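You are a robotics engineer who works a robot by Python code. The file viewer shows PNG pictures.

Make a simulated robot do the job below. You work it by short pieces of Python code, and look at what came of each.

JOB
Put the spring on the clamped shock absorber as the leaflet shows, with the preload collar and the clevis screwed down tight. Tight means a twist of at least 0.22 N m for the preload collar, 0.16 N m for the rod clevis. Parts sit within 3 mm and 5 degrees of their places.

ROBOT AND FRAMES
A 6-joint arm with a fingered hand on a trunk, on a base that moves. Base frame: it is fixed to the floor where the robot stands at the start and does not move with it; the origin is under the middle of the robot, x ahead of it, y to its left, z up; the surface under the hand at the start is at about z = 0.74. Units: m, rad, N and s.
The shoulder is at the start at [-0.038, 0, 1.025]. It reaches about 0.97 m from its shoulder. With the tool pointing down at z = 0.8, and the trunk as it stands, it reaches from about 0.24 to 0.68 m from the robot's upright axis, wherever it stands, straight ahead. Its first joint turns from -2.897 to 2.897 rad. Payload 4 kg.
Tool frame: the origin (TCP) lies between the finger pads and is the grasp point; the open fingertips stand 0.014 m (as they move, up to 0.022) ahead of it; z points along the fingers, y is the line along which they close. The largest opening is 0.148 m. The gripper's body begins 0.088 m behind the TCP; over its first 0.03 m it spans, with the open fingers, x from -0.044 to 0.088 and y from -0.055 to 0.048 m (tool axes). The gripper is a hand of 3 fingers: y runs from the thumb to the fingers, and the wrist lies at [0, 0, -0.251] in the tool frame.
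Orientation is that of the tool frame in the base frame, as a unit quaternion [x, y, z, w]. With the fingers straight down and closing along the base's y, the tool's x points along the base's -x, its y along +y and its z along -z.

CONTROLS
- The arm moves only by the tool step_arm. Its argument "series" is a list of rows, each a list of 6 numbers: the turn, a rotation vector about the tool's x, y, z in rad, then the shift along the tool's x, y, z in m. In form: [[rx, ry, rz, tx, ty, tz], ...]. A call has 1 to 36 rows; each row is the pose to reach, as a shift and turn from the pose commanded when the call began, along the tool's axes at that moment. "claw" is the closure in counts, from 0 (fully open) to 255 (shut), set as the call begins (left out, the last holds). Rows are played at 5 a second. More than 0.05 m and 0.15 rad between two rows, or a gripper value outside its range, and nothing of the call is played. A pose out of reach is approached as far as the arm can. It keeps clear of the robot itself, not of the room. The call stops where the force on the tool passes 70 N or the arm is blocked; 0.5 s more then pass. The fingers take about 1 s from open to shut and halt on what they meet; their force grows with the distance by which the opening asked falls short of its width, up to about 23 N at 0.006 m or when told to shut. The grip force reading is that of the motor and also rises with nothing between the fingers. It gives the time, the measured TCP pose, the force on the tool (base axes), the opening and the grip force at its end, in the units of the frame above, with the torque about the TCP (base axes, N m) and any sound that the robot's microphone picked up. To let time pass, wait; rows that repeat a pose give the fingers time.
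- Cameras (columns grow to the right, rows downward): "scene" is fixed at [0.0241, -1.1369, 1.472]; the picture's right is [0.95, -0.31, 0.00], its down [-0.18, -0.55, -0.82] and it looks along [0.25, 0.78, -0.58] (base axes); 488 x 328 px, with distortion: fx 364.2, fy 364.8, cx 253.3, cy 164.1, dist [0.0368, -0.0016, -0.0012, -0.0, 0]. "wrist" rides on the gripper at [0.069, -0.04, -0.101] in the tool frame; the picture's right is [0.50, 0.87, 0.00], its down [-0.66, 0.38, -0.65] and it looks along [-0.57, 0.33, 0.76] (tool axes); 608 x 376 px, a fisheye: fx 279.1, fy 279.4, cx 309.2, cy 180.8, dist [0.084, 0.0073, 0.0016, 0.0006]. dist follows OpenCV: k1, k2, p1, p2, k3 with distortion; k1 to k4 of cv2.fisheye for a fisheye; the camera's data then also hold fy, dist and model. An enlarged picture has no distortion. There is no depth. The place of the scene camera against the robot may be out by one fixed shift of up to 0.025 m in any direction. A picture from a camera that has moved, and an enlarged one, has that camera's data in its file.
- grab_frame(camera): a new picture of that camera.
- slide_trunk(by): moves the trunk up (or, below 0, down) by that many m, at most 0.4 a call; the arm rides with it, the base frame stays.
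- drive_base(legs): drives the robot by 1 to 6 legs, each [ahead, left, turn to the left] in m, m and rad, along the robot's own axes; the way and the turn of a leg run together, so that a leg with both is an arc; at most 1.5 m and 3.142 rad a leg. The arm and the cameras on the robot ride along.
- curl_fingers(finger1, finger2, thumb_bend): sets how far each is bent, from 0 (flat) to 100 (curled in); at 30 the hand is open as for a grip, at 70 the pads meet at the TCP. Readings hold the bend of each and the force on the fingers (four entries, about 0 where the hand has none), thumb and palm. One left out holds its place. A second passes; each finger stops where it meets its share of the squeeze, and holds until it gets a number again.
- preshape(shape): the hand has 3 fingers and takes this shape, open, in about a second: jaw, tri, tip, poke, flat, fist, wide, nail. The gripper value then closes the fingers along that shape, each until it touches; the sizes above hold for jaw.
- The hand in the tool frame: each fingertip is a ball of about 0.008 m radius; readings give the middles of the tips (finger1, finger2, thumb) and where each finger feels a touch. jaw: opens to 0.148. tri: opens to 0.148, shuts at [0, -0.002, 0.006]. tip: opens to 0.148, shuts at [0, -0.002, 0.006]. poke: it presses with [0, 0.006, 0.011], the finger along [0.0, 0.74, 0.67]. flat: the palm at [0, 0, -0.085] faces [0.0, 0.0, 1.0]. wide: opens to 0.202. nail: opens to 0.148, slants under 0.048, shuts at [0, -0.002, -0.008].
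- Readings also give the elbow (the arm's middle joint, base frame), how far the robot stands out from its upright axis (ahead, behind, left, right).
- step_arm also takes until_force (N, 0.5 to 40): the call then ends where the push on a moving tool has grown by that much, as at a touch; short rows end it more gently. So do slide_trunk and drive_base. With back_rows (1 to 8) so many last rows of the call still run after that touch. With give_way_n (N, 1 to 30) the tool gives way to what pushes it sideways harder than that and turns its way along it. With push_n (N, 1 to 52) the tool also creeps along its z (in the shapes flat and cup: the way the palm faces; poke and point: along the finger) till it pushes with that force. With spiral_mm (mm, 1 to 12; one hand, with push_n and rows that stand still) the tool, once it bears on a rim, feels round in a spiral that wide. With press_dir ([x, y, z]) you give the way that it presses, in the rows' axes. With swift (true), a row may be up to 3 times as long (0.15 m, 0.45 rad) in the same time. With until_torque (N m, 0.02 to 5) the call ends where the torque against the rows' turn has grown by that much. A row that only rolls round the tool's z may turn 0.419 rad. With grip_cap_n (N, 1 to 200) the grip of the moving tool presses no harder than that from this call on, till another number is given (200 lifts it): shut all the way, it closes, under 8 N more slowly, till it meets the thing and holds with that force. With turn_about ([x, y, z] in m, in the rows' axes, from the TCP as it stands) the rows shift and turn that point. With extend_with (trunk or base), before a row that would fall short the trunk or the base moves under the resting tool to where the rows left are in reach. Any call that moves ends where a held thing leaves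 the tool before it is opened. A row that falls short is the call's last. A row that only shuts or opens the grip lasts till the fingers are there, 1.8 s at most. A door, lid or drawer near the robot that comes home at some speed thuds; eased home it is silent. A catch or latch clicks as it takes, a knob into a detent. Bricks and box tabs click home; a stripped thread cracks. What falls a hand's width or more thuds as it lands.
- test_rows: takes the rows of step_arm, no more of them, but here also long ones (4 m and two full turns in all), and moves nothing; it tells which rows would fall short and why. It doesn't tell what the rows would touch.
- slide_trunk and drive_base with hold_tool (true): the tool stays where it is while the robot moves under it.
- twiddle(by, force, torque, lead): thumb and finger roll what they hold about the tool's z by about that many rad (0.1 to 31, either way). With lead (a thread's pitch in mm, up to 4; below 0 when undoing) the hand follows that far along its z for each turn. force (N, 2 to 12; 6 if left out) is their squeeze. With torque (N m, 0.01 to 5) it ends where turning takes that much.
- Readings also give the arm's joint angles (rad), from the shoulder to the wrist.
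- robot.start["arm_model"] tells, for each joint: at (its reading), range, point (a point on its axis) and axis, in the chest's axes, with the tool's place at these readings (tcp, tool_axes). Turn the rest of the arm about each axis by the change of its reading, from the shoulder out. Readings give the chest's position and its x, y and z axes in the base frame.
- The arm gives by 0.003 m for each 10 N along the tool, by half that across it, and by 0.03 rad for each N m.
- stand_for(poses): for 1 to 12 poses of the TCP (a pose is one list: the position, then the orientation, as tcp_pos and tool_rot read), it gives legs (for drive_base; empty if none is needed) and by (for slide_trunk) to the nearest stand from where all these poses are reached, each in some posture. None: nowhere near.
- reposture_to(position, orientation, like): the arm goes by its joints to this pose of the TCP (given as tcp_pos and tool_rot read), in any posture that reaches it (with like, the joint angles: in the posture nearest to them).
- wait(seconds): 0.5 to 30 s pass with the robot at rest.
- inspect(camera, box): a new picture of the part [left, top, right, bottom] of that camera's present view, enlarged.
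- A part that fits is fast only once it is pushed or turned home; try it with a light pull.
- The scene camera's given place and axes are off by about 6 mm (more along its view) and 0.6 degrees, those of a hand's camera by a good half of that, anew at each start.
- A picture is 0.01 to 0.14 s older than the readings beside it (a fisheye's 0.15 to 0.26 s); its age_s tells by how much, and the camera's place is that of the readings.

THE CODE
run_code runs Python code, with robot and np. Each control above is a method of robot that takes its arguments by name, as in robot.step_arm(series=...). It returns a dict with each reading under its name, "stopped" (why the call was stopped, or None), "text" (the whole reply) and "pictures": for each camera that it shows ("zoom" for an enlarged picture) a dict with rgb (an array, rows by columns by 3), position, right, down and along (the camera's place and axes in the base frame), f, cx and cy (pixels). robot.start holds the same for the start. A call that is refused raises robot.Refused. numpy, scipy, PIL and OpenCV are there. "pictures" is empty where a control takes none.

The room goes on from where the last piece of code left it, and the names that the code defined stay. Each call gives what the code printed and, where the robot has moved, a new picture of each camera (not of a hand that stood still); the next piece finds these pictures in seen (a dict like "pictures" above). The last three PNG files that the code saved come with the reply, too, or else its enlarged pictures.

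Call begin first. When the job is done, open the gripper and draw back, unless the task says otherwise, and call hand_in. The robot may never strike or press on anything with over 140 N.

Request:
begin()

```text
The code runs in /workdir/runs/start0.
time_s: 0.0
tcp_pos: [0.2336, -0.2544, 1.1971]
tool_rot: [0.0, 1.0, 0.0, 0.0]
ft_force: [0.6, -1.2, 0.2]
ft_torque: [0.0, 0.0, 0.02]
grip_width: 0.148
grasp_force: 0.1
shape: jaw
bend: [30.0, 30.0, 30.0]
finger forces: [0.0, 0.0, 0.0, 0.1, 0.0, 0.0]
fingertips: [[0.0709, 0.0411, 0.0065], [-0.0704, 0.0409, 0.0054], [-0.0003, -0.083, 0.0061]]
joint angles: [0.937, -0.154, 0.0, 1.571, 0.152, 1.609, -2.494]
elbow: [0.0202, 0.0149, 1.3974]
trunk travel left (down, up): [-0.175, 0.142]
robot x, y, heading: [0.0001, -0.0029, -0.003]
stands out: [0.316, 0.313, 0.356, 0.346]
chest position: [-0.0683, 0.0004, 1.0317]
chest axes: [[0.9823, 0.0, -0.1875], [0.0, 1.0, 0.0], [0.1875, 0.0, 0.9823]]
at 0 s; pictures: scene, wrist
```

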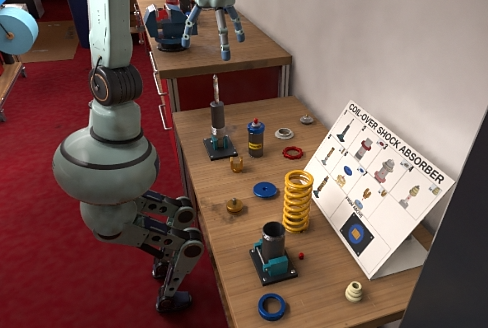

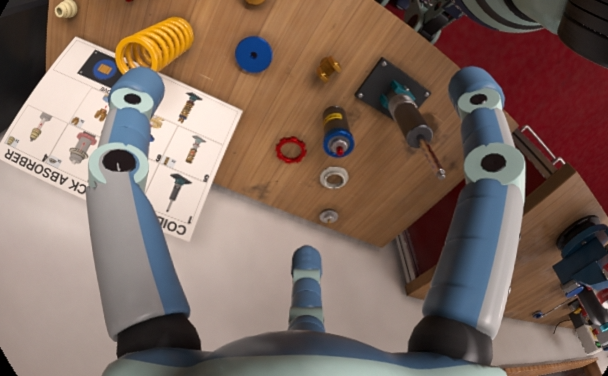

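```python
print(robot.start.keys())
for k,v in robot.start.items():
    if k not in('pictures','text'): print(k,v)
for c,p in robot.start['pictures'].items():
    print(c,{k:v for k,v in p.items() if k!='rgb'})
r=robot.inspect(camera='scene',box=[300,90,460,285])
r=robot.inspect(camera='scene',box=[190,65,330,195])
r=robot.inspect(camera='scene',box=[210,160,380,328])
print(r['text'])
```

```text
dict_keys(['stopped', 'text', 'time_s', 'tcp_pos', 'tool_rot', 'ft_force', 'ft_torque', 'grip_width', 'grasp_force', 'shape', 'bend', 'finger forces', 'fingertips', 'joint angles', 'elbow', 'trunk travel left (down, up)', 'robot x, y, heading', 'stands out', 'chest position', 'chest axes', 'pictures', 'arm_model'])
stopped None
time_s 0.0
tcp_pos [0.2336, -0.2544, 1.1971]
tool_rot [0.0, 1.0, 0.0, 0.0]
ft_force [0.6, -1.2, 0.2]
ft_torque [0.0, 0.0, 0.02]
grip_width 0.148
grasp_force 0.1
shape jaw
bend [30.0, 30.0, 30.0]
finger forces [0.0, 0.0, 0.0, 0.1, 0.0, 0.0]
fingertips [[0.0709, 0.0411, 0.0065], [-0.0704, 0.0409, 0.0054], [-0.0003, -0.083, 0.0061]]
joint angles [0.937, -0.154, 0.0, 1.571, 0.152, 1.609, -2.494]
elbow [0.0202, 0.0149, 1.3974]
trunk travel left (down, up) [-0.175, 0.142]
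robot x, y, heading [0.0001, -0.0029, -0.003]
stands out [0.316, 0.313, 0.356, 0.346]
chest position [-0.0683, 0.0004, 1.0317]
chest axes [[0.9823, 0.0, -0.1875], [0.0, 1.0, 0.0], [0.1875, 0.0, 0.9823]]
arm_model {'at': [0.93707, -0.15289, 0.0, 1.57132, 0.15202, 1.61007, -2.49338], 'range': [[-2.86234, 2.86234], [-1.46608, 2.05949], [0.0, 0.0], [0.03491, 2.56563], [-2.86234, 2.86234], [-2.00713, 2.00713], [-3.00197, 3.00197]], 'point': [[0.03, 0.0, -0.1675], [0.03, 0.0, 0.0], [0.0199, 0.0138, 0.111], [0.0185, 0.0157, 0.3758], [0.0798, -0.0678, 0.4302], [0.2173, -0.2549, 0.4659], [0.2305, -0.2549, 0.3971]], 'axis': [[0.0, 0.0, -1.0], [0.8058, 0.5921, 0.0], [0.0, 0.0, 0.0], [0.8058, 0.5921, 0.0], [0.5853, -0.7965, 0.1518], [0.7829, 0.6038, 0.1496], [0.1877, 0.0, -0.9822]], 'slides': [False, False, False, False, False, False, False], 'tcp': [0.2644, -0.255, 0.2196], 'tool_axes': [[-0.9822, -0.0002, -0.1877], [-0.0001, 1.0, -0.0001], [0.1877, 0.0, -0.9822]]}
scene {'position': array([ 0.0241, -1.1369,  1.472 ]), 'right': array([ 0.9512, -0.3085,  0.    ]), 'down': array([-0.178 , -0.5489, -0.8167]), 'along': array([ 0.252 ,  0.7769, -0.577 ]), 'f': 364.2, 'cx': 253.3, 'cy': 164.1, 'fy': 364.8, 'dist': array([ 0.0368, -0.0016, -0.0012, -0.    ,  0.    ]), 'model': 'radial', 'age_s': 0.1}
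wrist {'position': array([ 0.1633, -0.2957,  1.295 ]), 'right': array([-5.00e-01,  8.66e-01,  2.00e-04]), 'down': array([0.6554, 0.3783, 0.6537]), 'along': array([ 0.566 ,  0.327 , -0.7568]), 'f': 279.1, 'cx': 309.2, 'cy': 180.8, 'fy': 279.4, 'dist': array([0.084 , 0.0073, 0.0016, 0.0006]), 'model': 'fisheye', 'age_s': 0.233}
1.96 times; it has an f, cx and cy of its own
at 0 s; pictures: 002_zoom.png, 003_zoom.png, 004_zoom.png
```

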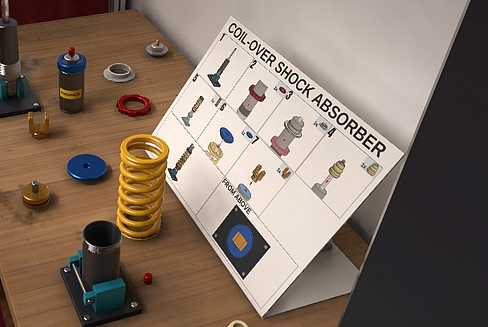

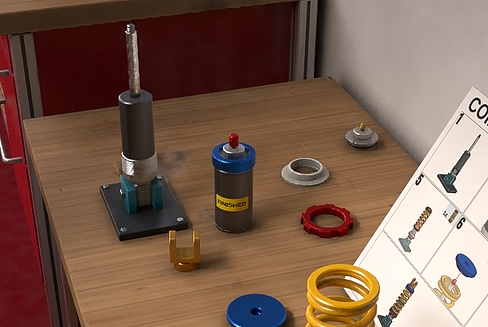

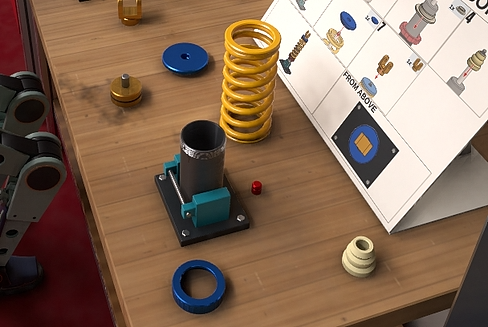

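```python
from PIL import Image
def zoom(cam,box,name,scale=2):
    r=robot.inspect(camera=cam,box=box)
    p=r['pictures']['zoom']
    im=Image.fromarray(p['rgb'].astype(np.uint8))
    im=im.resize((im.width*scale,im.height*scale),Image.LANCZOS)
    im.save(name)
    return p
z1=zoom('scene',[315,110,400,170],'a.png')
z2=zoom('scene',[365,130,450,200],'b.png')
z3=zoom('scene',[305,155,395,225],'c.png')
```

```text
at 0 s; pictures: a.png, b.png, c.png
```

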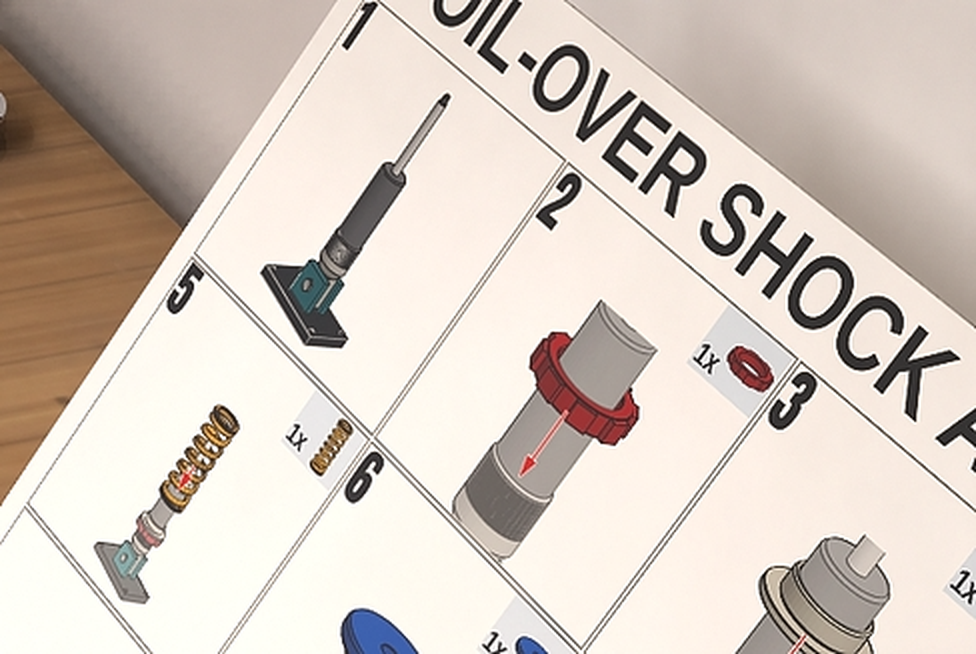

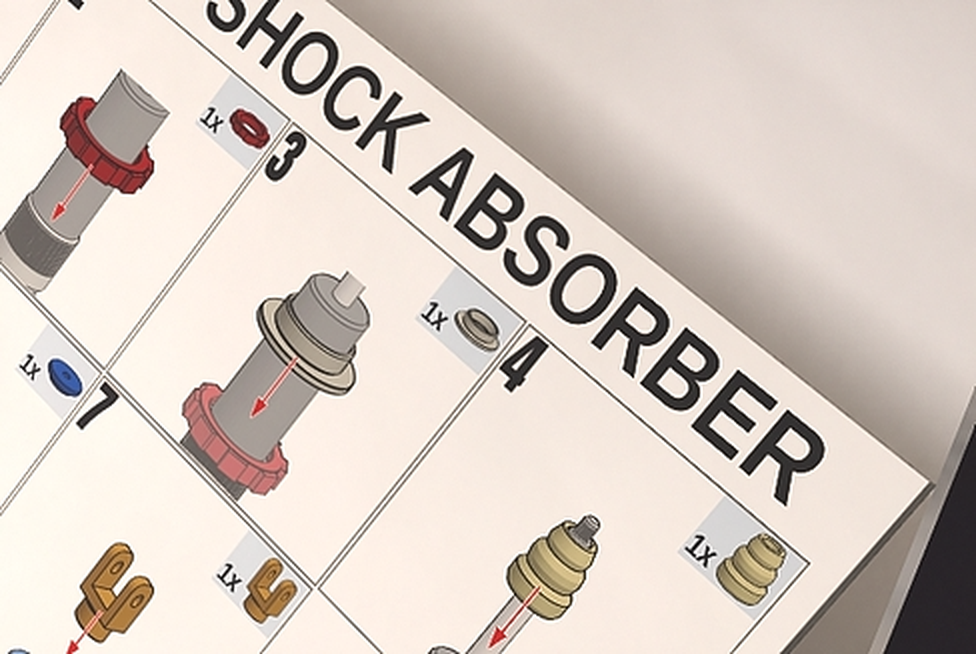

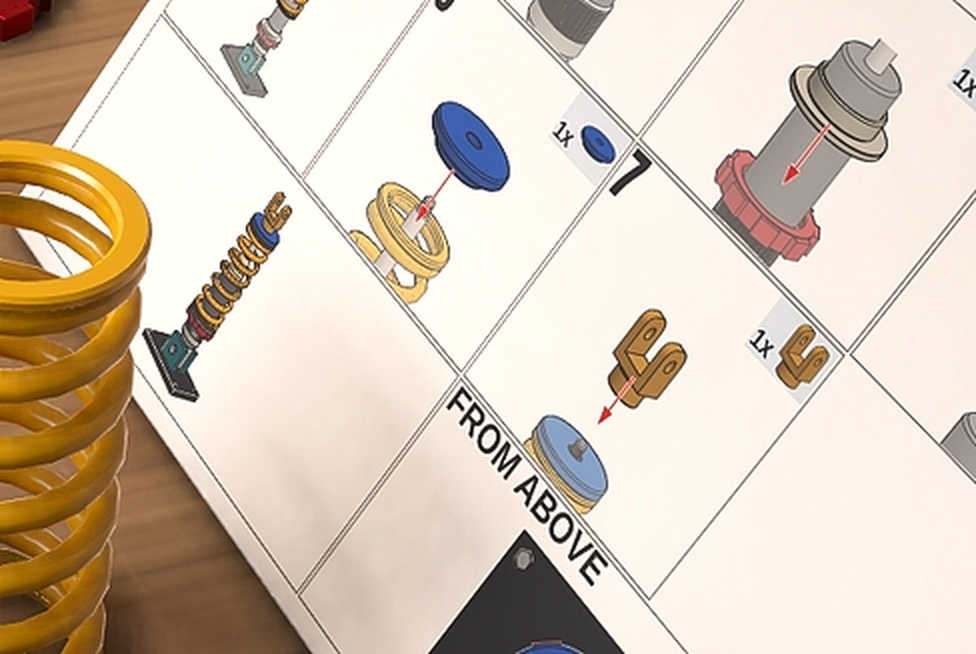

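```python
z1=zoom('scene',[325,195,405,265],'a.png')
z2=zoom('scene',[185,70,265,175],'b.png')
z3=zoom('scene',[245,105,325,165],'c.png')
```

```text
at 0 s; pictures: a.png, b.png, c.png
```

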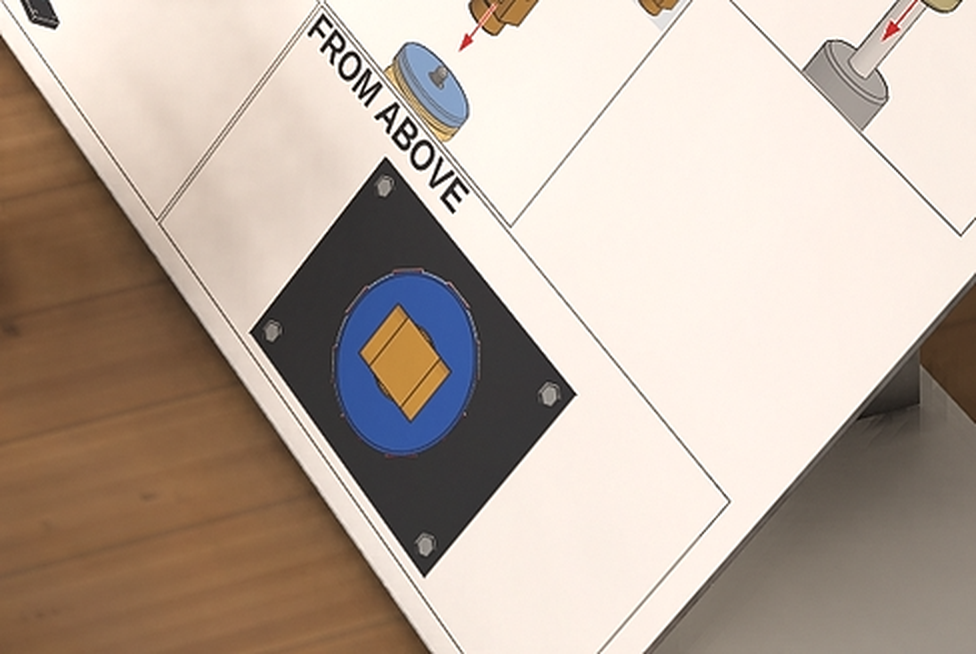

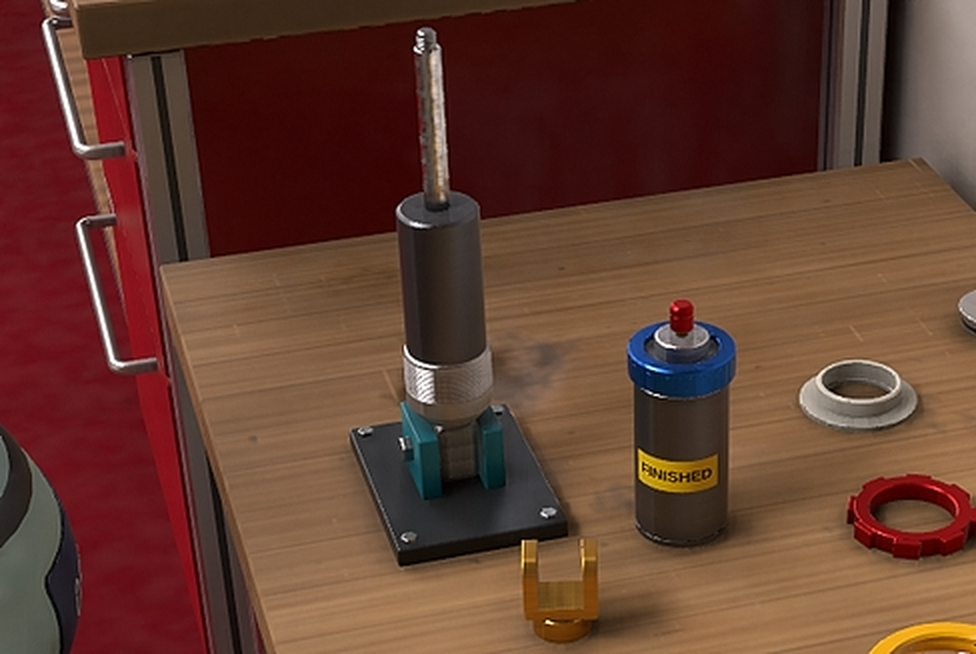

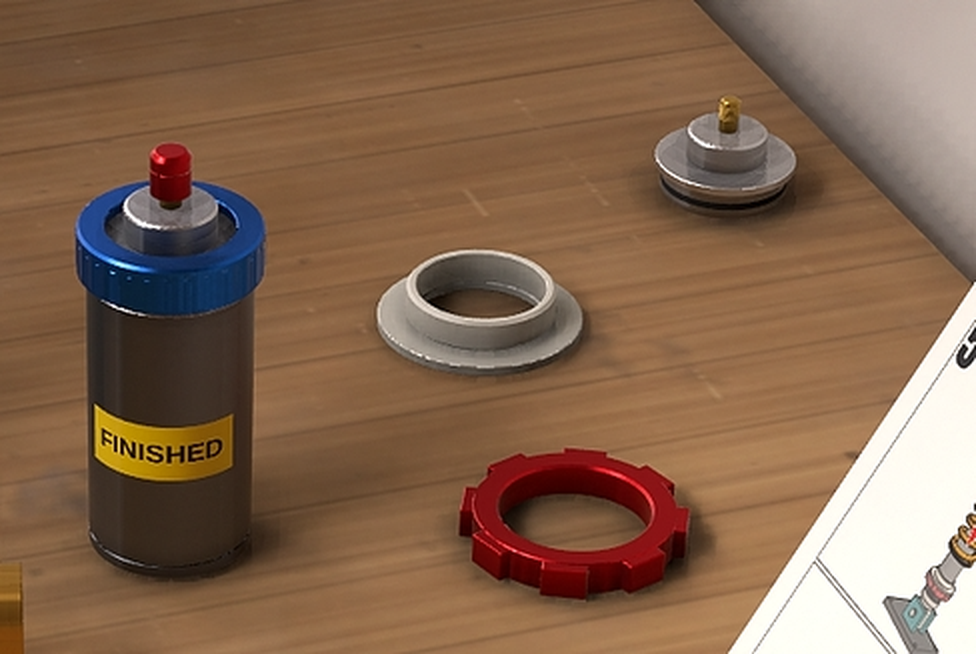

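```python
z1=zoom('wrist',[345,50,465,190],'a.png')
z2=zoom('wrist',[260,120,370,230],'b.png')
z3=zoom('wrist',[225,20,355,100],'c.png')
```

```text
at 0 s; pictures: a.png, b.png, c.png
```

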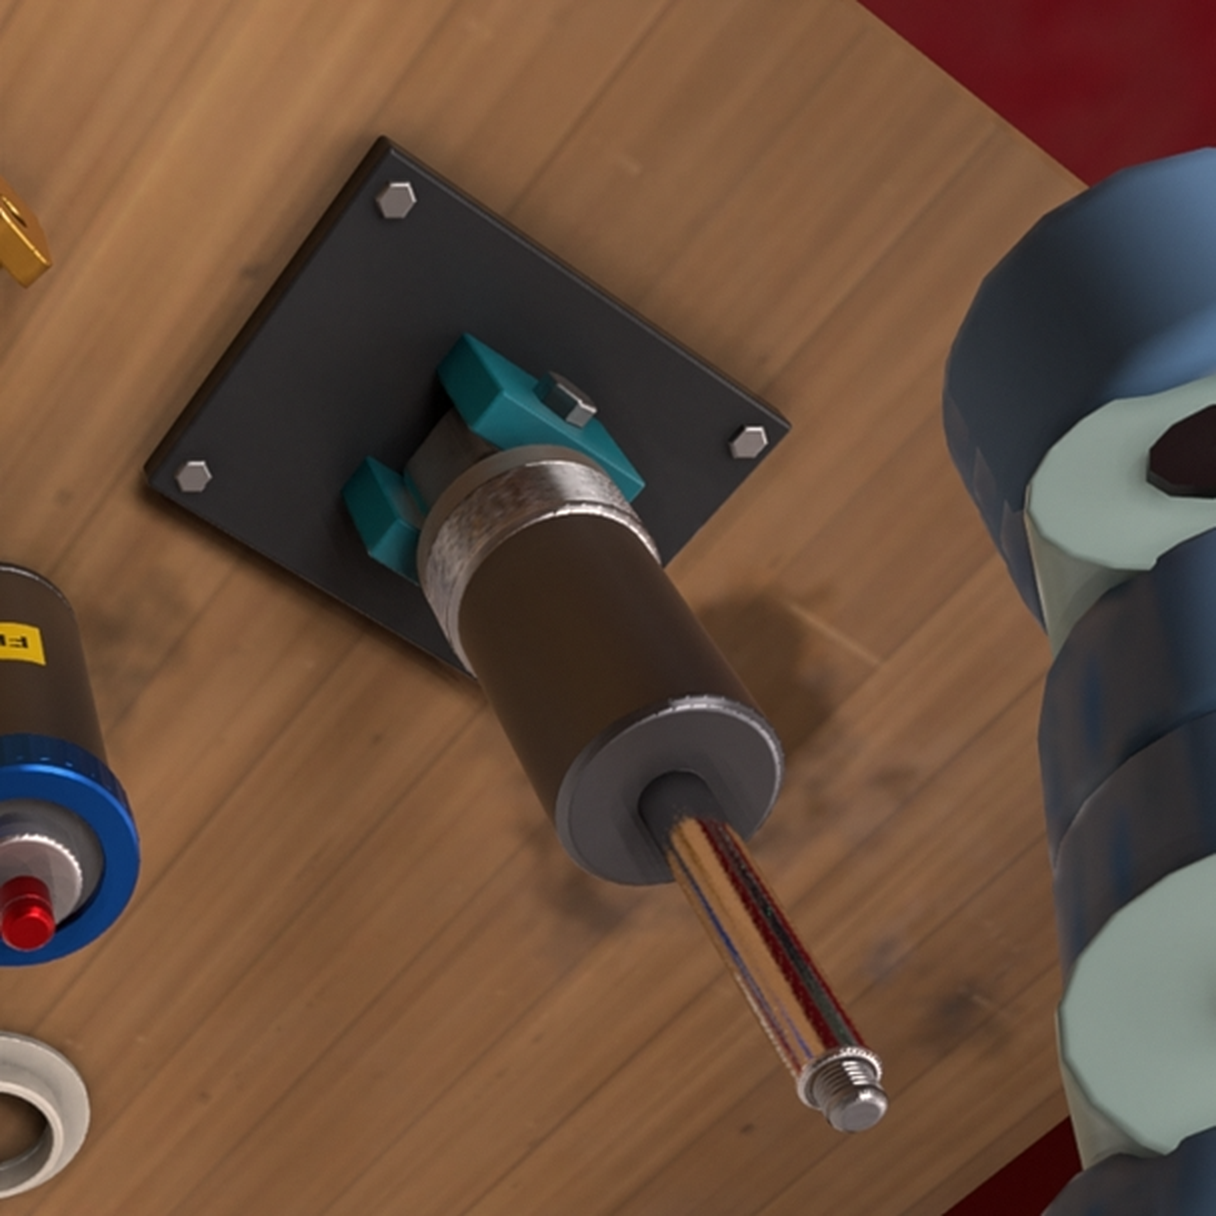

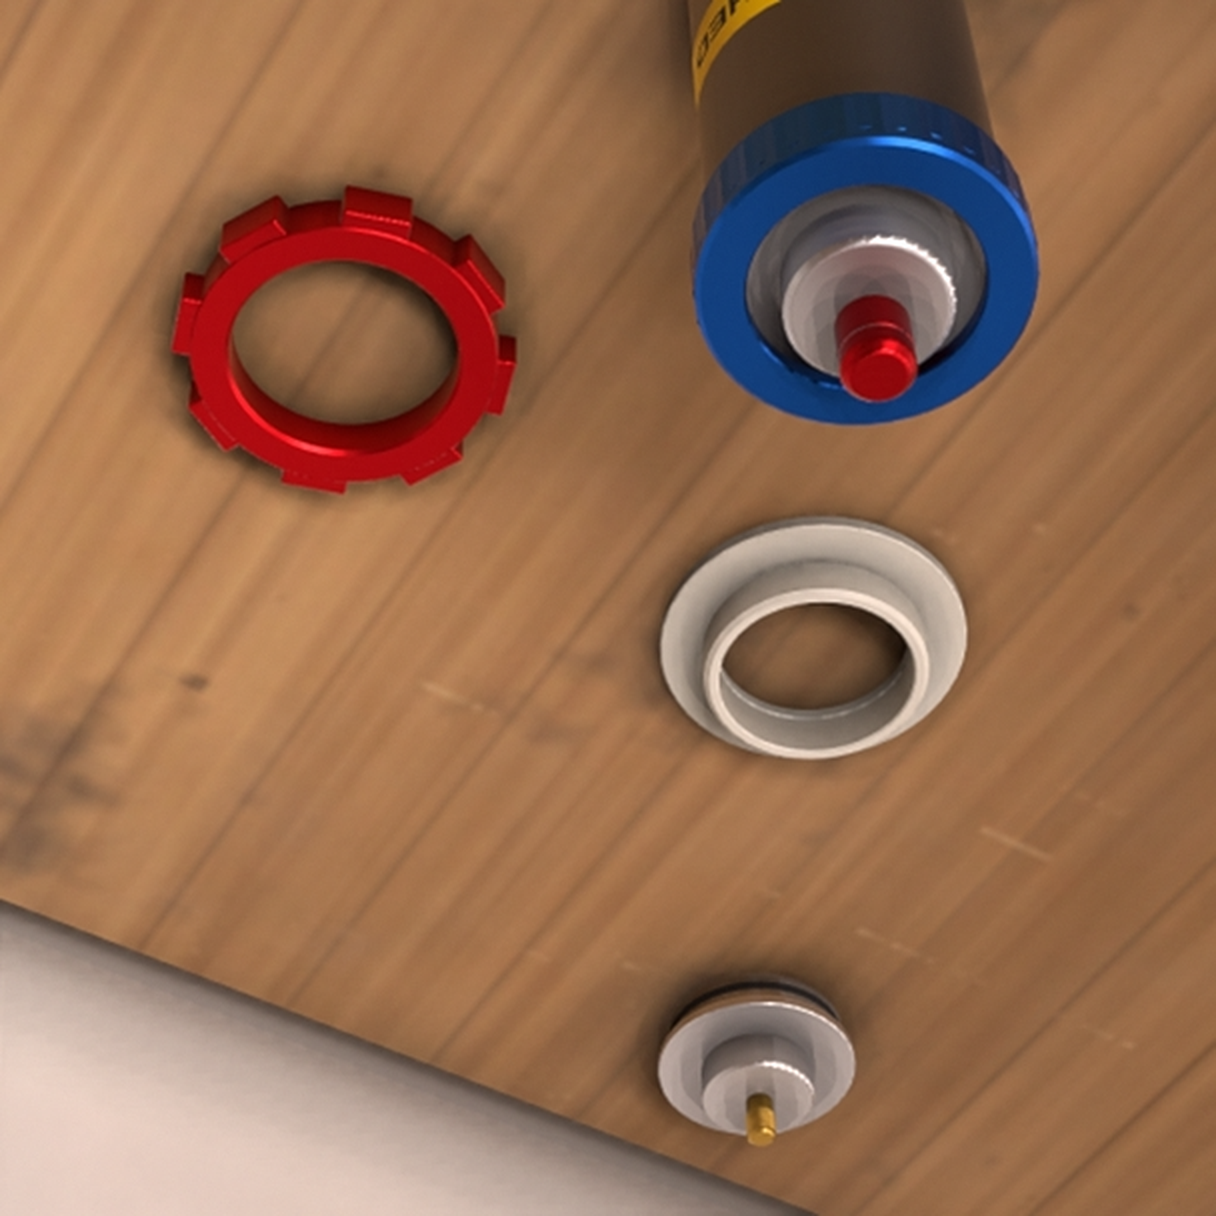

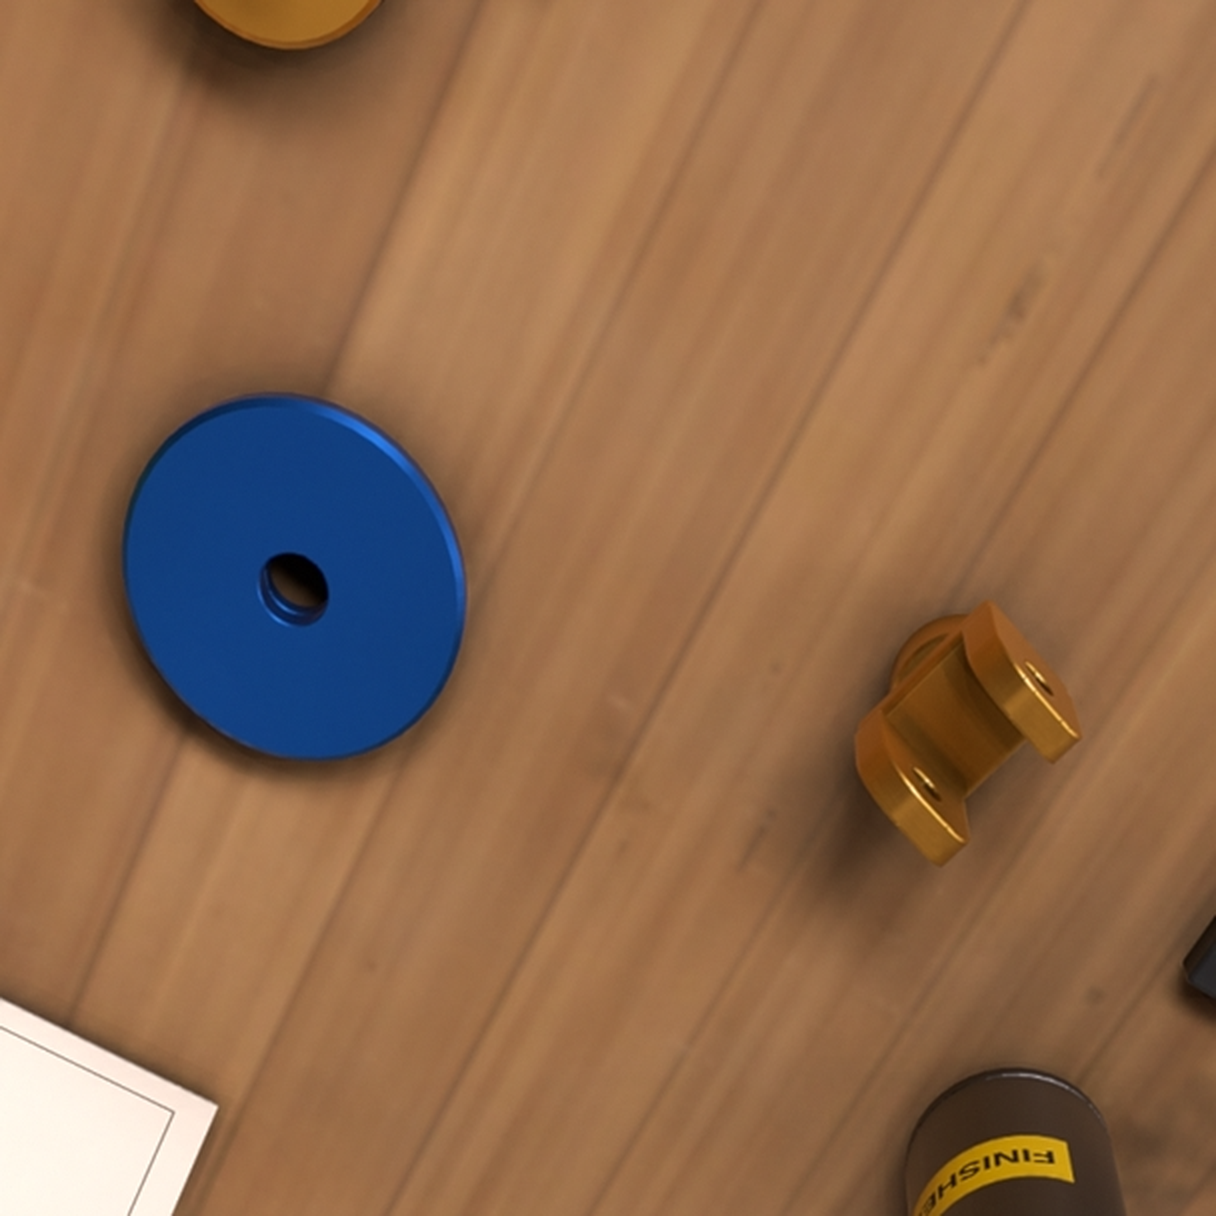

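```python
import cv2
from scipy.spatial.transform import Rotation as Rot
np.set_printoptions(precision=4,suppress=True,linewidth=150)
def ray(p,u,v):
    fy=p.get('fy',p['f']); m=p.get('model',None)
    K=np.array([[p['f'],0,p['cx']],[0,fy,p['cy']],[0,0,1.]])
    if m=='fisheye':
        xd=(u-p['cx'])/p['f']; yd=(v-p['cy'])/fy; td=np.hypot(xd,yd); k=p['dist']; t=td
        for i in range(30): t=td/(1+k[0]*t**2+k[1]*t**4+k[2]*t**6+k[3]*t**8)
        d=np.array([xd/td*np.sin(t),yd/td*np.sin(t),np.cos(t)])
    elif m=='radial':
        x=cv2.undistortPoints(np.array([[[u,v]]],float),K,np.array(p['dist']))[0,0]; d=np.array([x[0],x[1],1])
    else: d=np.array([(u-p['cx'])/p['f'],(v-p['cy'])/fy,1])
    w=d[0]*np.array(p['right'])+d[1]*np.array(p['down'])+d[2]*np.array(p['along'])
    return np.array(p['position']),w/np.linalg.norm(w)
def proj(p,X):
    X=np.atleast_2d(X)-np.array(p['position'])
    c=np.stack([X@p['right'],X@p['down'],X@p['along']],1)
    fy=p.get('fy',p['f']); m=p.get('model',None)
    if m=='fisheye':
        r=np.hypot(c[:,0],c[:,1]); t=np.arctan2(r,c[:,2]); k=p['dist']
        td=t*(1+k[0]*t**2+k[1]*t**4+k[2]*t**6+k[3]*t**8)
        x=c[:,0]/r*td; y=c[:,1]/r*td
    elif m=='radial':
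        x=c[:,0]/c[:,2]; y=c[:,1]/c[:,2]; k=p['dist']; r2=x*x+y*y
        s=1+k[0]*r2+k[1]*r2**2
        x,y=x*s+2*k[2]*x*y+k[3]*(r2+2*x*x), y*s+k[2]*(r2+2*y*y)+2*k[3]*x*y
    else: x=c[:,0]/c[:,2]; y=c[:,1]/c[:,2]
    return np.stack([p['f']*x+p['cx'],fy*y+p['cy']],1)
def onz(p,u,v,z):
    o,d=ray(p,u,v); return o+d*(z-o[2])/d[2]
def tri(rays):
    A=np.zeros((3,3));b=np.zeros(3)
    for o,d in rays:
        M=np.eye(3)-np.outer(d,d);A+=M;b+=M@o
    X=np.linalg.solve(A,b)
    return X,[float(np.linalg.norm(np.cross(X-o,d))) for o,d in rays]
S0=robot.start['pictures']['scene'];W0=robot.start['pictures']['wrist']
print({k:v for k,v in z1.items() if k!='rgb'})
for n,(s,w) in dict(rodtip=((216,75.5),(441.5,174)),collar=((293,152),(291,150)),seat=((284.5,133),(334,178)),ret=((264.5,189),(253.5,54)),clevis=((236.5,163),(329,69)),fin=((256.5,121),(339,150)),bump=((354,287),(65,9)),spr=((299,177),(137,55))).items():
    print(n,tri([ray(S0,*s),ray(W0,*w)]),onz(S0,*s,0.75))
for n,s in dict(tl=(173,113),tr=(292,96),nr=(400,318),nl=(236,327),tube=(273,230),tubeb=(274,266),ring=(272,306),pis=(234,206),cap=(301,256),l1=(373,279),l2=(300,178),l3=(424,263)).items(): print(n,onz(S0,*s,0.74))
```

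```text
{'position': array([ 0.1633, -0.2957,  1.295 ]), 'right': array([-0.5   ,  0.866 ,  0.0002]), 'down': array([0.6554, 0.3783, 0.6537]), 'along': array([ 0.566 ,  0.327 , -0.7568]), 'f': 1056.6, 'cx': -104.0, 'cy': 570.1, 'age_s': 0.233}
rodtip (array([ 0.2596, -0.0402,  1.0313]), [0.0049710381616232145, 0.004971038161623221]) [0.4009 0.6546 0.75  ]
collar (array([ 0.4969, -0.1492,  0.761 ]), [0.0044820648266441655, 0.004482064826644413]) [ 0.4987 -0.1372  0.75  ]
seat (array([ 0.5174, -0.0175,  0.762 ]), [0.004542663415298136, 0.004542663415298311]) [ 0.5201 -0.0026  0.75  ]
ret (array([ 0.3334, -0.3151,  0.7612]), [0.006450711226611091, 0.006450711226611059]) [ 0.3312 -0.304   0.75  ]
clevis (array([ 0.2838, -0.1783,  0.7784]), [0.007461901597842363, 0.007461901597842483]) [ 0.2863 -0.1406  0.75  ]
fin (array([ 0.3735, -0.1104,  0.8864]), [0.0056772059258423544, 0.005677205925842376]) [0.4468 0.1235 0.75  ]
bump (array([ 0.4038, -0.716 ,  0.7689]), [0.004074394370161965, 0.0040743943701619005]) [ 0.4092 -0.7056  0.75  ]
spr (array([ 0.3647, -0.4692,  0.91  ]), [0.0017249829113437502, 0.0017249829113437072]) [ 0.4591 -0.2803  0.75  ]
tl [0.1312 0.3198 0.74  ]
tr [0.6891 0.3212 0.74  ]
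nr [ 0.4679 -0.7982  0.74  ]
nl [ 0.1239 -0.7102  0.74  ]
tube [ 0.2982 -0.4689  0.74  ]
tubeb [ 0.2573 -0.5853  0.74  ]
ring [ 0.2139 -0.6875  0.74  ]
pis [ 0.2218 -0.3401  0.74  ]
cap [ 0.3343 -0.5768  0.74  ]
l1 [ 0.4696 -0.6936  0.74  ]
l2 [ 0.466  -0.2745  0.74  ]
l3 [ 0.6174 -0.6901  0.74  ]
at 0 s; pictures: none, as the robot has not moved
```

```python
import time
for b in [0,10,20,30,40,50,60]:
    r=robot.curl_fingers(finger1=b,finger2=b,thumb_bend=b)
    print(b,r['bend'],r['fingertips'],r['grip_width'])
r=robot.curl_fingers(finger1=30,finger2=30,thumb_bend=60)
for b in [70,80,90,100]:
    r=robot.curl_fingers(thumb_bend=b)
    print(b,r['bend'],r['fingertips'],r['grip_width'])
print(r['text'])
z=zoom('scene',[185,0,265,70],'a.png')
```

```text
0 [0.0, 0.0, 0.0] [[0.0979, 0.057, -0.0141], [-0.098, 0.0571, -0.0143], [0.0007, -0.1105, -0.0143]] 0.1793
10 [10.0, 10.0, 9.0] [[0.0914, 0.0521, -0.0067], [-0.0909, 0.0529, -0.0078], [0.0005, -0.1047, -0.0071]] 0.1661
20 [20.0, 20.0, 8.0] [[0.0805, 0.0468, -0.0008], [-0.0814, 0.0469, -0.0006], [0.0002, -0.0936, 0.0005]] 0.1471
30 [30.0, 30.0, 27.0] [[0.0706, 0.0418, 0.005], [-0.0714, 0.0419, 0.005], [0.0003, -0.0821, 0.0054]] 0.1279
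40 [39.0, 39.0, 35.0] [[0.0563, 0.0336, 0.0068], [-0.0563, 0.0326, 0.0065], [0.0, -0.0731, 0.0063]] 0.1049
50 [50.0, 50.0, 50.0] [[0.0389, 0.0231, 0.0061], [-0.0392, 0.023, 0.0061], [0.0, -0.046, 0.0058]] 0.0637
60 [60.0, 60.0, 60.0] [[0.0239, 0.0139, 0.006], [-0.0232, 0.0133, 0.0058], [0.0001, -0.0269, 0.0052]] 0.0319
70 [30.0, 30.0, 70.0] [[0.0716, 0.0417, 0.0059], [-0.0711, 0.0409, 0.0059], [-0.0003, -0.0076, 0.0068]] 0.072
80 [30.0, 30.0, 79.0] [[0.0716, 0.0417, 0.0059], [-0.0711, 0.0409, 0.0059], [-0.0006, 0.0093, -0.0051]] 0.064
90 [30.0, 30.0, 90.0] [[0.0716, 0.0417, 0.0059], [-0.0711, 0.0409, 0.0059], [0.0007, 0.0214, -0.0204]] 0.0635
100 [30.0, 30.0, 100.0] [[0.0716, 0.0417, 0.0059], [-0.0711, 0.0409, 0.0059], [0.0004, 0.0273, -0.0419]] 0.072
time_s: 12.7
tcp_pos: [0.2336, -0.2544, 1.1971]
tool_rot: [0.0, 1.0, 0.0, 0.0]
ft_force: [0.1, -0.6, 0.2]
mean force: [0.03, 0.0, 0.05]
ft_torque: [-0.01, 0.0, -0.01]
grip_width: 0.072
grasp_force: 0.2
shape: fingers
bend: [30.0, 30.0, 100.0]
finger forces: [0.0, 0.0, 0.1, 0.1, 0.1, 0.1]
fingertips: [[0.0716, 0.0417, 0.0059], [-0.0711, 0.0409, 0.0059], [0.0004, 0.0273, -0.0419]]
joint angles: [0.937, -0.154, 0.0, 1.571, 0.152, 1.609, -2.494]
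elbow: [0.0202, 0.0149, 1.3974]
trunk travel left (down, up): [-0.175, 0.142]
robot x, y, heading: [0.0001, -0.0029, -0.003]
stands out: [0.317, 0.313, 0.356, 0.315]
chest position: [-0.0683, 0.0004, 1.0317]
chest axes: [[0.9823, 0.0, -0.1875], [0.0, 1.0, 0.0], [0.1875, 0.0, 0.9823]]
at 13 s; pictures: scene, wrist, a.png
```

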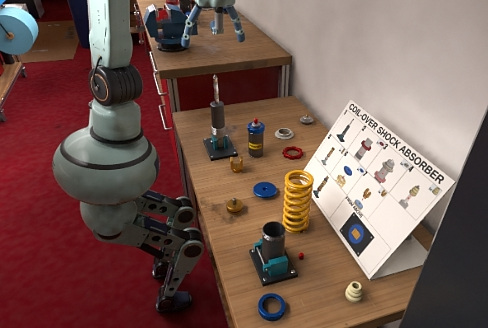

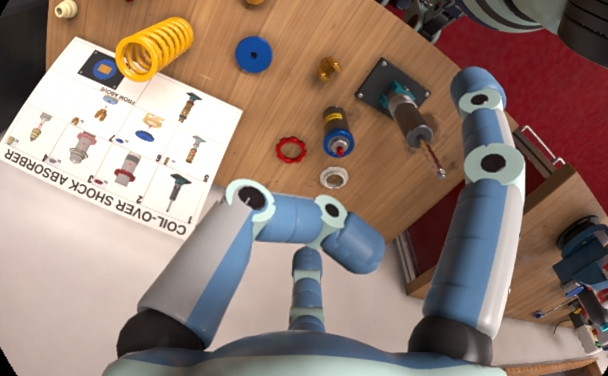

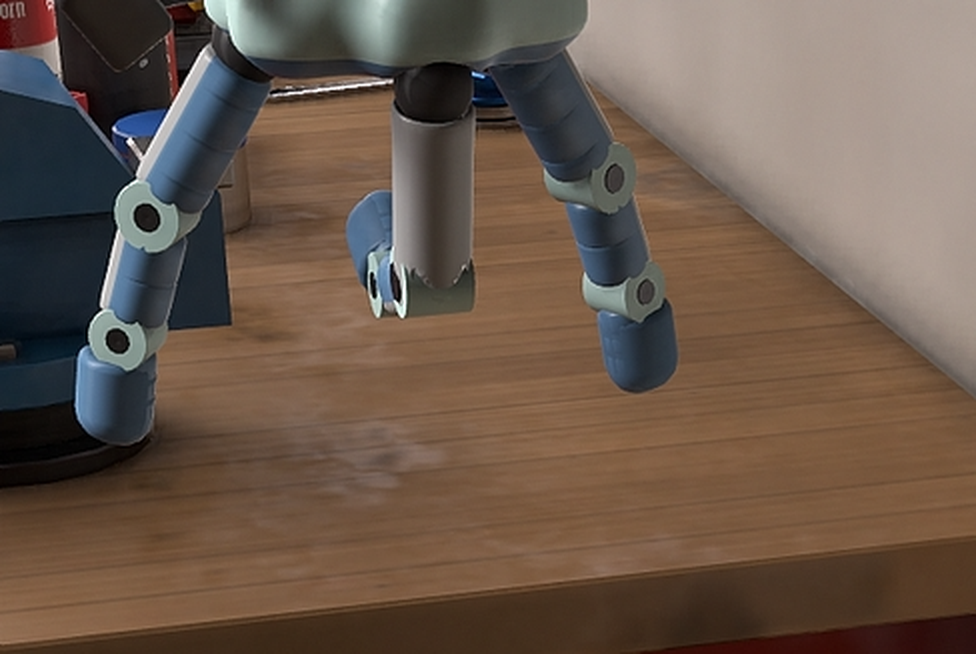

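```python
Z=[[0]*6]
for sh in ['jaw','tri','tip','nail','wide']:
    r=robot.preshape(shape=sh)
    print(sh,r['fingertips'],r['grip_width'])
    for c in [64,128,160,192,224]:
        r=robot.step_arm(series=Z*3,claw=c)
        print('  ',c,r['bend'],r['fingertips'],r['grip_width'])
for sh in ['poke','flat']:
    r=robot.preshape(shape=sh)
    print(sh,r['bend'],r['fingertips'],r['grip_width'])
r=robot.preshape(shape='jaw')
r=robot.step_arm(series=Z*3,claw=110)
print(r['text'])
z=zoom('scene',[185,0,265,70],'a.png')
```

```text
jaw [[0.0716, 0.0417, 0.0059], [-0.0711, 0.0409, 0.0059], [0.0, -0.0793, 0.0061]] 0.14
   64 [40.0, 40.0, 41.0] [[0.0551, 0.0316, 0.006], [-0.0549, 0.0318, 0.0056], [-0.0001, -0.0637, 0.0059]] 0.1102
   128 [50.0, 50.0, 50.0] [[0.0387, 0.0216, 0.0058], [-0.0396, 0.0222, 0.0063], [0.0002, -0.0448, 0.0063]] 0.0732
   160 [55.0, 55.0, 56.0] [[0.0313, 0.018, 0.0062], [-0.0311, 0.0181, 0.0056], [-0.0002, -0.0351, 0.0066]] 0.0533
   192 [60.0, 60.0, 61.0] [[0.0223, 0.0128, 0.0063], [-0.0216, 0.0129, 0.0065], [0.0008, -0.0262, 0.006]] 0.0354
   224 [65.0, 65.0, 65.0] [[0.0149, 0.0098, 0.0062], [-0.0149, 0.0095, 0.0061], [0.0006, -0.0174, 0.006]] 0.0177
tri [[0.0703, 0.0398, 0.0076], [-0.0703, 0.0403, 0.0069], [0.0003, -0.0806, 0.0071]] 0.143
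   64 [40.0, 40.0, 41.0] [[0.0548, 0.0321, 0.0055], [-0.0548, 0.0312, 0.0061], [0.0002, -0.0644, 0.0059]] 0.1074
   128 [51.0, 51.0, 50.0] [[0.0384, 0.0223, 0.006], [-0.0382, 0.0223, 0.0054], [-0.0006, -0.0452, 0.006]] 0.0731
   160 [56.0, 56.0, 55.0] [[0.0293, 0.0171, 0.006], [-0.0298, 0.0164, 0.0062], [0.0003, -0.0364, 0.0055]] 0.0547
   192 [60.0, 60.0, 60.0] [[0.0223, 0.0134, 0.0057], [-0.0229, 0.0128, 0.0055], [-0.0002, -0.0257, 0.0065]] 0.0371
   224 [70.0, 70.0, 66.0] [[0.0076, 0.0053, 0.0036], [-0.0081, 0.0053, 0.003], [-0.0001, -0.0112, 0.0038]] 0.0159
tip [[0.0703, 0.0408, 0.0066], [-0.0703, 0.0399, 0.0063], [0.0003, -0.0792, 0.007]] 0.14
   64 [40.0, 40.0, 41.0] [[0.0549, 0.0316, 0.0059], [-0.0555, 0.0324, 0.0063], [0.0004, -0.0642, 0.0063]] 0.1109
   128 [50.0, 50.0, 50.0] [[0.0387, 0.0223, 0.0059], [-0.0387, 0.022, 0.0062], [-0.0001, -0.0449, 0.0059]] 0.0739
   160 [56.0, 56.0, 55.0] [[0.0296, 0.0177, 0.0063], [-0.0304, 0.0181, 0.0061], [-0.0002, -0.0353, 0.006]] 0.0545
   192 [61.0, 61.0, 60.0] [[0.0217, 0.0136, 0.0044], [-0.0211, 0.0124, 0.0051], [0.0001, -0.0263, 0.0058]] 0.037
   224 [66.0, 66.0, 65.0] [[0.0142, 0.0086, 0.0065], [-0.0144, 0.0082, 0.0061], [0.0003, -0.0172, 0.0062]] 0.0179
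nail [[0.0694, 0.0407, 0.0059], [-0.0683, 0.0405, 0.0067], [-0.0001, -0.0804, 0.0071]] 0.1395
   64 [40.0, 40.0, 42.0] [[0.0543, 0.032, 0.0057], [-0.0543, 0.0318, 0.0057], [-0.0002, -0.062, 0.006]] 0.1065
   128 [50.0, 50.0, 50.0] [[0.0382, 0.0216, 0.006], [-0.0379, 0.0221, 0.0069], [0.0001, -0.0457, 0.006]] 0.0732
   160 [58.0, 58.0, 47.0] [[0.0302, 0.0176, -0.004], [-0.0301, 0.0183, -0.0038], [0.0004, -0.0363, -0.0039]] 0.055
   192 [65.0, 65.0, 53.0] [[0.0212, 0.0137, -0.0093], [-0.022, 0.0128, -0.0095], [-0.0005, -0.0262, -0.0084]] 0.036
   224 [71.0, 71.0, 58.0] [[0.014, 0.0075, -0.0083], [-0.0137, 0.0081, -0.008], [0.0001, -0.0172, -0.0093]] 0.0176
wide [[0.0937, 0.0532, -0.0084], [-0.0926, 0.0524, -0.0081], [0.0003, -0.107, -0.0117]] 0.1994
   64 [29.0, 29.0, 29.0] [[0.073, 0.0422, 0.0055], [-0.0738, 0.0418, 0.005], [-0.0009, -0.0842, 0.0056]] 0.1505
   128 [43.0, 43.0, 44.0] [[0.0499, 0.0296, 0.0055], [-0.0503, 0.0292, 0.0058], [0.0003, -0.0589, 0.0058]] 0.0996
   160 [50.0, 50.0, 50.0] [[0.039, 0.0226, 0.0061], [-0.0389, 0.0219, 0.0066], [-0.0003, -0.0451, 0.006]] 0.0743
   192 [57.0, 57.0, 57.0] [[0.0275, 0.0167, 0.0065], [-0.028, 0.0168, 0.0059], [0.0002, -0.0334, 0.0064]] 0.0499
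   224 [64.0, 64.0, 64.0] [[0.0176, 0.0103, 0.0047], [-0.0173, 0.0097, 0.0047], [0.0005, -0.0196, 0.0062]] 0.0243
poke [78.0, 78.0, 93.0] [[0.0164, 0.0093, -0.0307], [-0.0147, 0.0096, -0.031], [0.0, 0.0035, 0.0045]] 0.0
flat [61.0, 61.0, 83.0] [[0.0129, 0.0137, 0.0139], [-0.0157, 0.0077, 0.0145], [-0.0003, 0.0311, -0.0088]] 0.1421
time_s: 62.3
tcp_pos: [0.2336, -0.2544, 1.1971]
tool_rot: [0.0, 1.0, 0.0, 0.0]
ft_force: [-0.7, -0.6, 0.0]
mean force: [0.04, 0.07, 0.14]
ft_torque: [-0.02, 0.01, 0.01]
grip_width: 0.0843
grasp_force: 0.0
shape: jaw
bend: [47.0, 48.0, 47.0]
finger forces: [0.0, 0.1, 0.0, 0.0, 0.0, 0.0]
fingertips: [[0.0437, 0.0251, 0.0059], [-0.043, 0.0243, 0.0055], [-0.0001, -0.0513, 0.0061]]
joint angles: [0.937, -0.154, 0.0, 1.571, 0.152, 1.609, -2.494]
elbow: [0.0202, 0.0149, 1.3974]
joints allow a turn about the tool's z of: [5.411, -0.524]
trunk travel left (down, up): [-0.175, 0.142]
robot x, y, heading: [0.0001, -0.0029, -0.003]
stands out: [0.306, 0.313, 0.356, 0.335]
chest position: [-0.0683, 0.0004, 1.0317]
chest axes: [[0.9823, 0.0, -0.1875], [0.0, 1.0, 0.0], [0.1875, 0.0, 0.9823]]
at 62 s; pictures: scene, wrist, a.png
```

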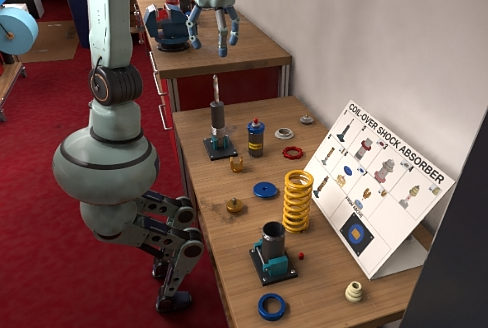

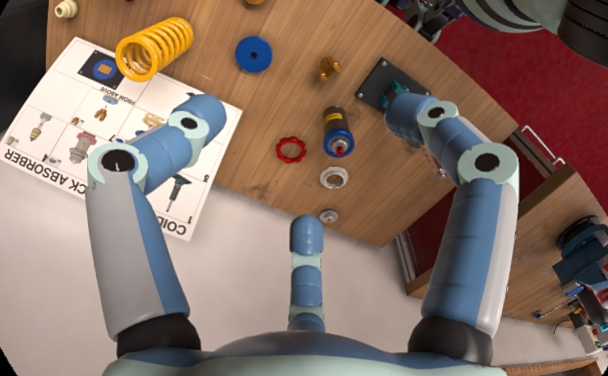

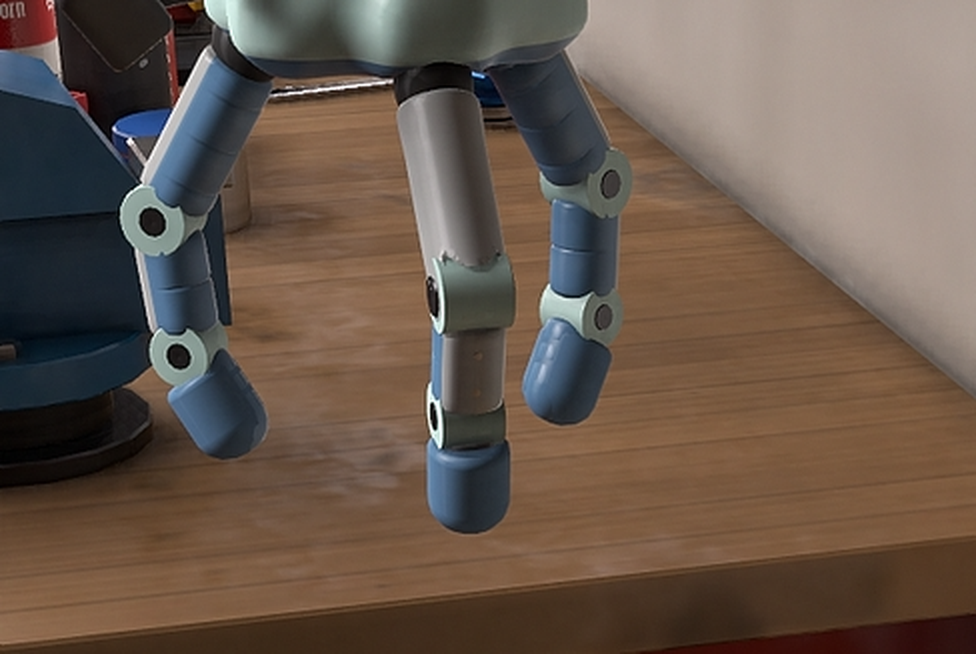

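```python
from scipy.spatial.transform import Slerp
R0=np.diag([-1.,1,-1])
def Rx(a): return Rot.from_rotvec([a,0,0]).as_matrix()
def Ry(a): return Rot.from_rotvec([0,a,0]).as_matrix()
def Rz(a): return Rot.from_rotvec([0,0,a]).as_matrix()
def RD(yaw): return R0@Rz(yaw)
last=r
def upd(r):
    global last
    last=r; return r
def pose(r=None):
    r=r or last
    return np.array(r['tcp_pos']),Rot.from_quat(r['tool_rot']).as_matrix()
def brief(r=None):
    r=r or last
    p,R=pose(r)
    print('t%.0f'%r['time_s'],'p',p,'z',R[:,2],'yaw %.3f'%np.arctan2(R[1,0],-R[0,0]),'F',r.get('mean force',r['ft_force']),'T',r['ft_torque'],'w',r['grip_width'],'ff',r['finger forces'],'j',np.round(r['joint angles'],2),'STOP:' if r['stopped'] else '',r['stopped'] or '')
    for l in r['text'].split('\n'):
        if not any(l.startswith(k) for k in KNOWN): print('   >',l)
KNOWN=['time_s','tcp_pos','tool_rot','ft_','mean force','grip_width','grasp_force','shape','bend','finger forces','fingertips','joint angles','elbow','joints allow','trunk travel','robot x','stands out','chest','at ']
def rel(poses):
    p0,Rm=pose()
    return [list(map(float,Rot.from_matrix(Rm.T@R).as_rotvec()))+list(map(float,Rm.T@(p-p0))) for p,R in poses]
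def path(p1,R1,dp=0.03,da=0.12,start=None):
    p0,Rm=start or pose()
    rv=Rot.from_matrix(Rm.T@R1).as_rotvec()
    n=int(max(1,np.ceil(np.linalg.norm(p1-p0)/dp),np.ceil(np.linalg.norm(rv)/da)))
    return [(p0+(p1-p0)*i/n,Rm@Rot.from_rotvec(rv*i/n).as_matrix()) for i in range(1,n+1)]
def play(poses,hold=0,**kw):
    for i in range(0,len(poses),33):
        ch=poses[i:i+33]
        if i+33>=len(poses): ch=ch+[ch[-1]]*hold
        r=upd(robot.step_arm(series=rel(ch),**kw))
        if r['stopped']: break
    return r
def goto(p1,R1=None,dp=0.03,da=0.12,hold=0,**kw):
    if R1 is None: R1=pose()[1]
    return play(path(np.array(p1,float),R1,dp,da),hold,**kw)
def test(poses):
    return robot.test_rows(series=rel(poses))['text']
def look(cam,X,half,name=None,scale=1):
    p=robot.grab_frame(camera=cam)['pictures'][cam]
    u,v=proj(p,X)[0]; H,W=p['rgb'].shape[:2]
    hx=half if cam=='wrist' else half*1.488
    box=[int(max(0,u-hx)),int(max(0,v-half)),int(min(W,u+hx)),int(min(H,v+half))]
    z=robot.inspect(camera=cam,box=box)['pictures']['zoom']
    if name: save(z,name,scale)
    return z
def save(z,name,scale=1):
    im=Image.fromarray(z['rgb'].astype(np.uint8))
    if scale!=1: im=im.resize((int(im.width*scale),int(im.height*scale)),Image.LANCZOS)
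    im.save(name)
upd(robot.step_arm(series=Z*3,claw=0))
goto([0.25,-0.17,1.13],RD(0.0)); brief()
```

```text
t65 p [ 0.2489 -0.1764  1.1327] z [ 0.    -0.002 -1.   ] yaw 0.000 F [0.0, -0.1, -0.2] T [-0.02, 0.02, -0.01] w 0.1468 ff [0.0, 0.1, 0.0, 0.1, 0.1, 0.0] j [ 0.69 -0.28  0.    1.86  0.12  1.42 -2.27]  
   > out of reach, approached as far as the arm can: row 4 (row 4: the arm would meet the robot's body; short by 0.007 m and 0.0 rad)
at 65 s; pictures: scene, wrist
```

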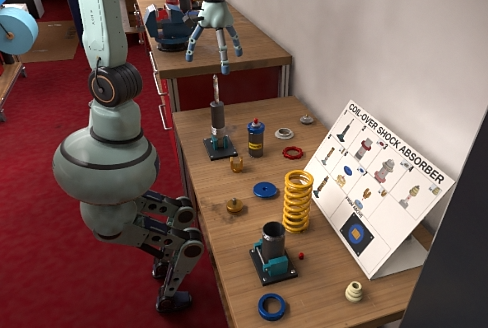

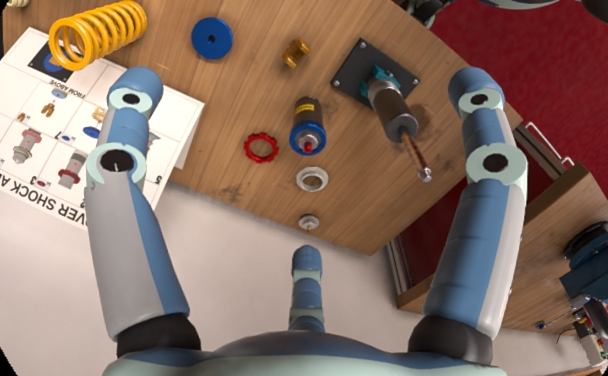

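```python
V={}
V['A_sh']=look('wrist',[0.26,-0.04,0.93],85,'a.png',1.5)
print(onz(S0,20,95,0),onz(S0,0,200,0),onz(S0,0,327,0))
upd(robot.drive_base(legs=[[-0.2,0,0]])); brief(); print(last['robot x, y, heading'])
```

```text
[-1.0651  2.5796 -0.    ] [-0.9083  0.9584  0.    ] [-0.7211  0.0393  0.    ]
t67 p [ 0.0521 -0.178   1.1329] z [ 0.  0. -1.] yaw 0.002 F [-0.5, 0.1, 0.6] T [-0.03, -0.02, -0.02] w 0.1468 ff [0.0, 0.1, 0.0, 0.1, 0.0, 0.0] j [ 0.69 -0.28  0.    1.86  0.12  1.42 -2.27]  
[-0.1917, -0.0006, -0.006]
at 67 s; pictures: scene, wrist, a.png
```

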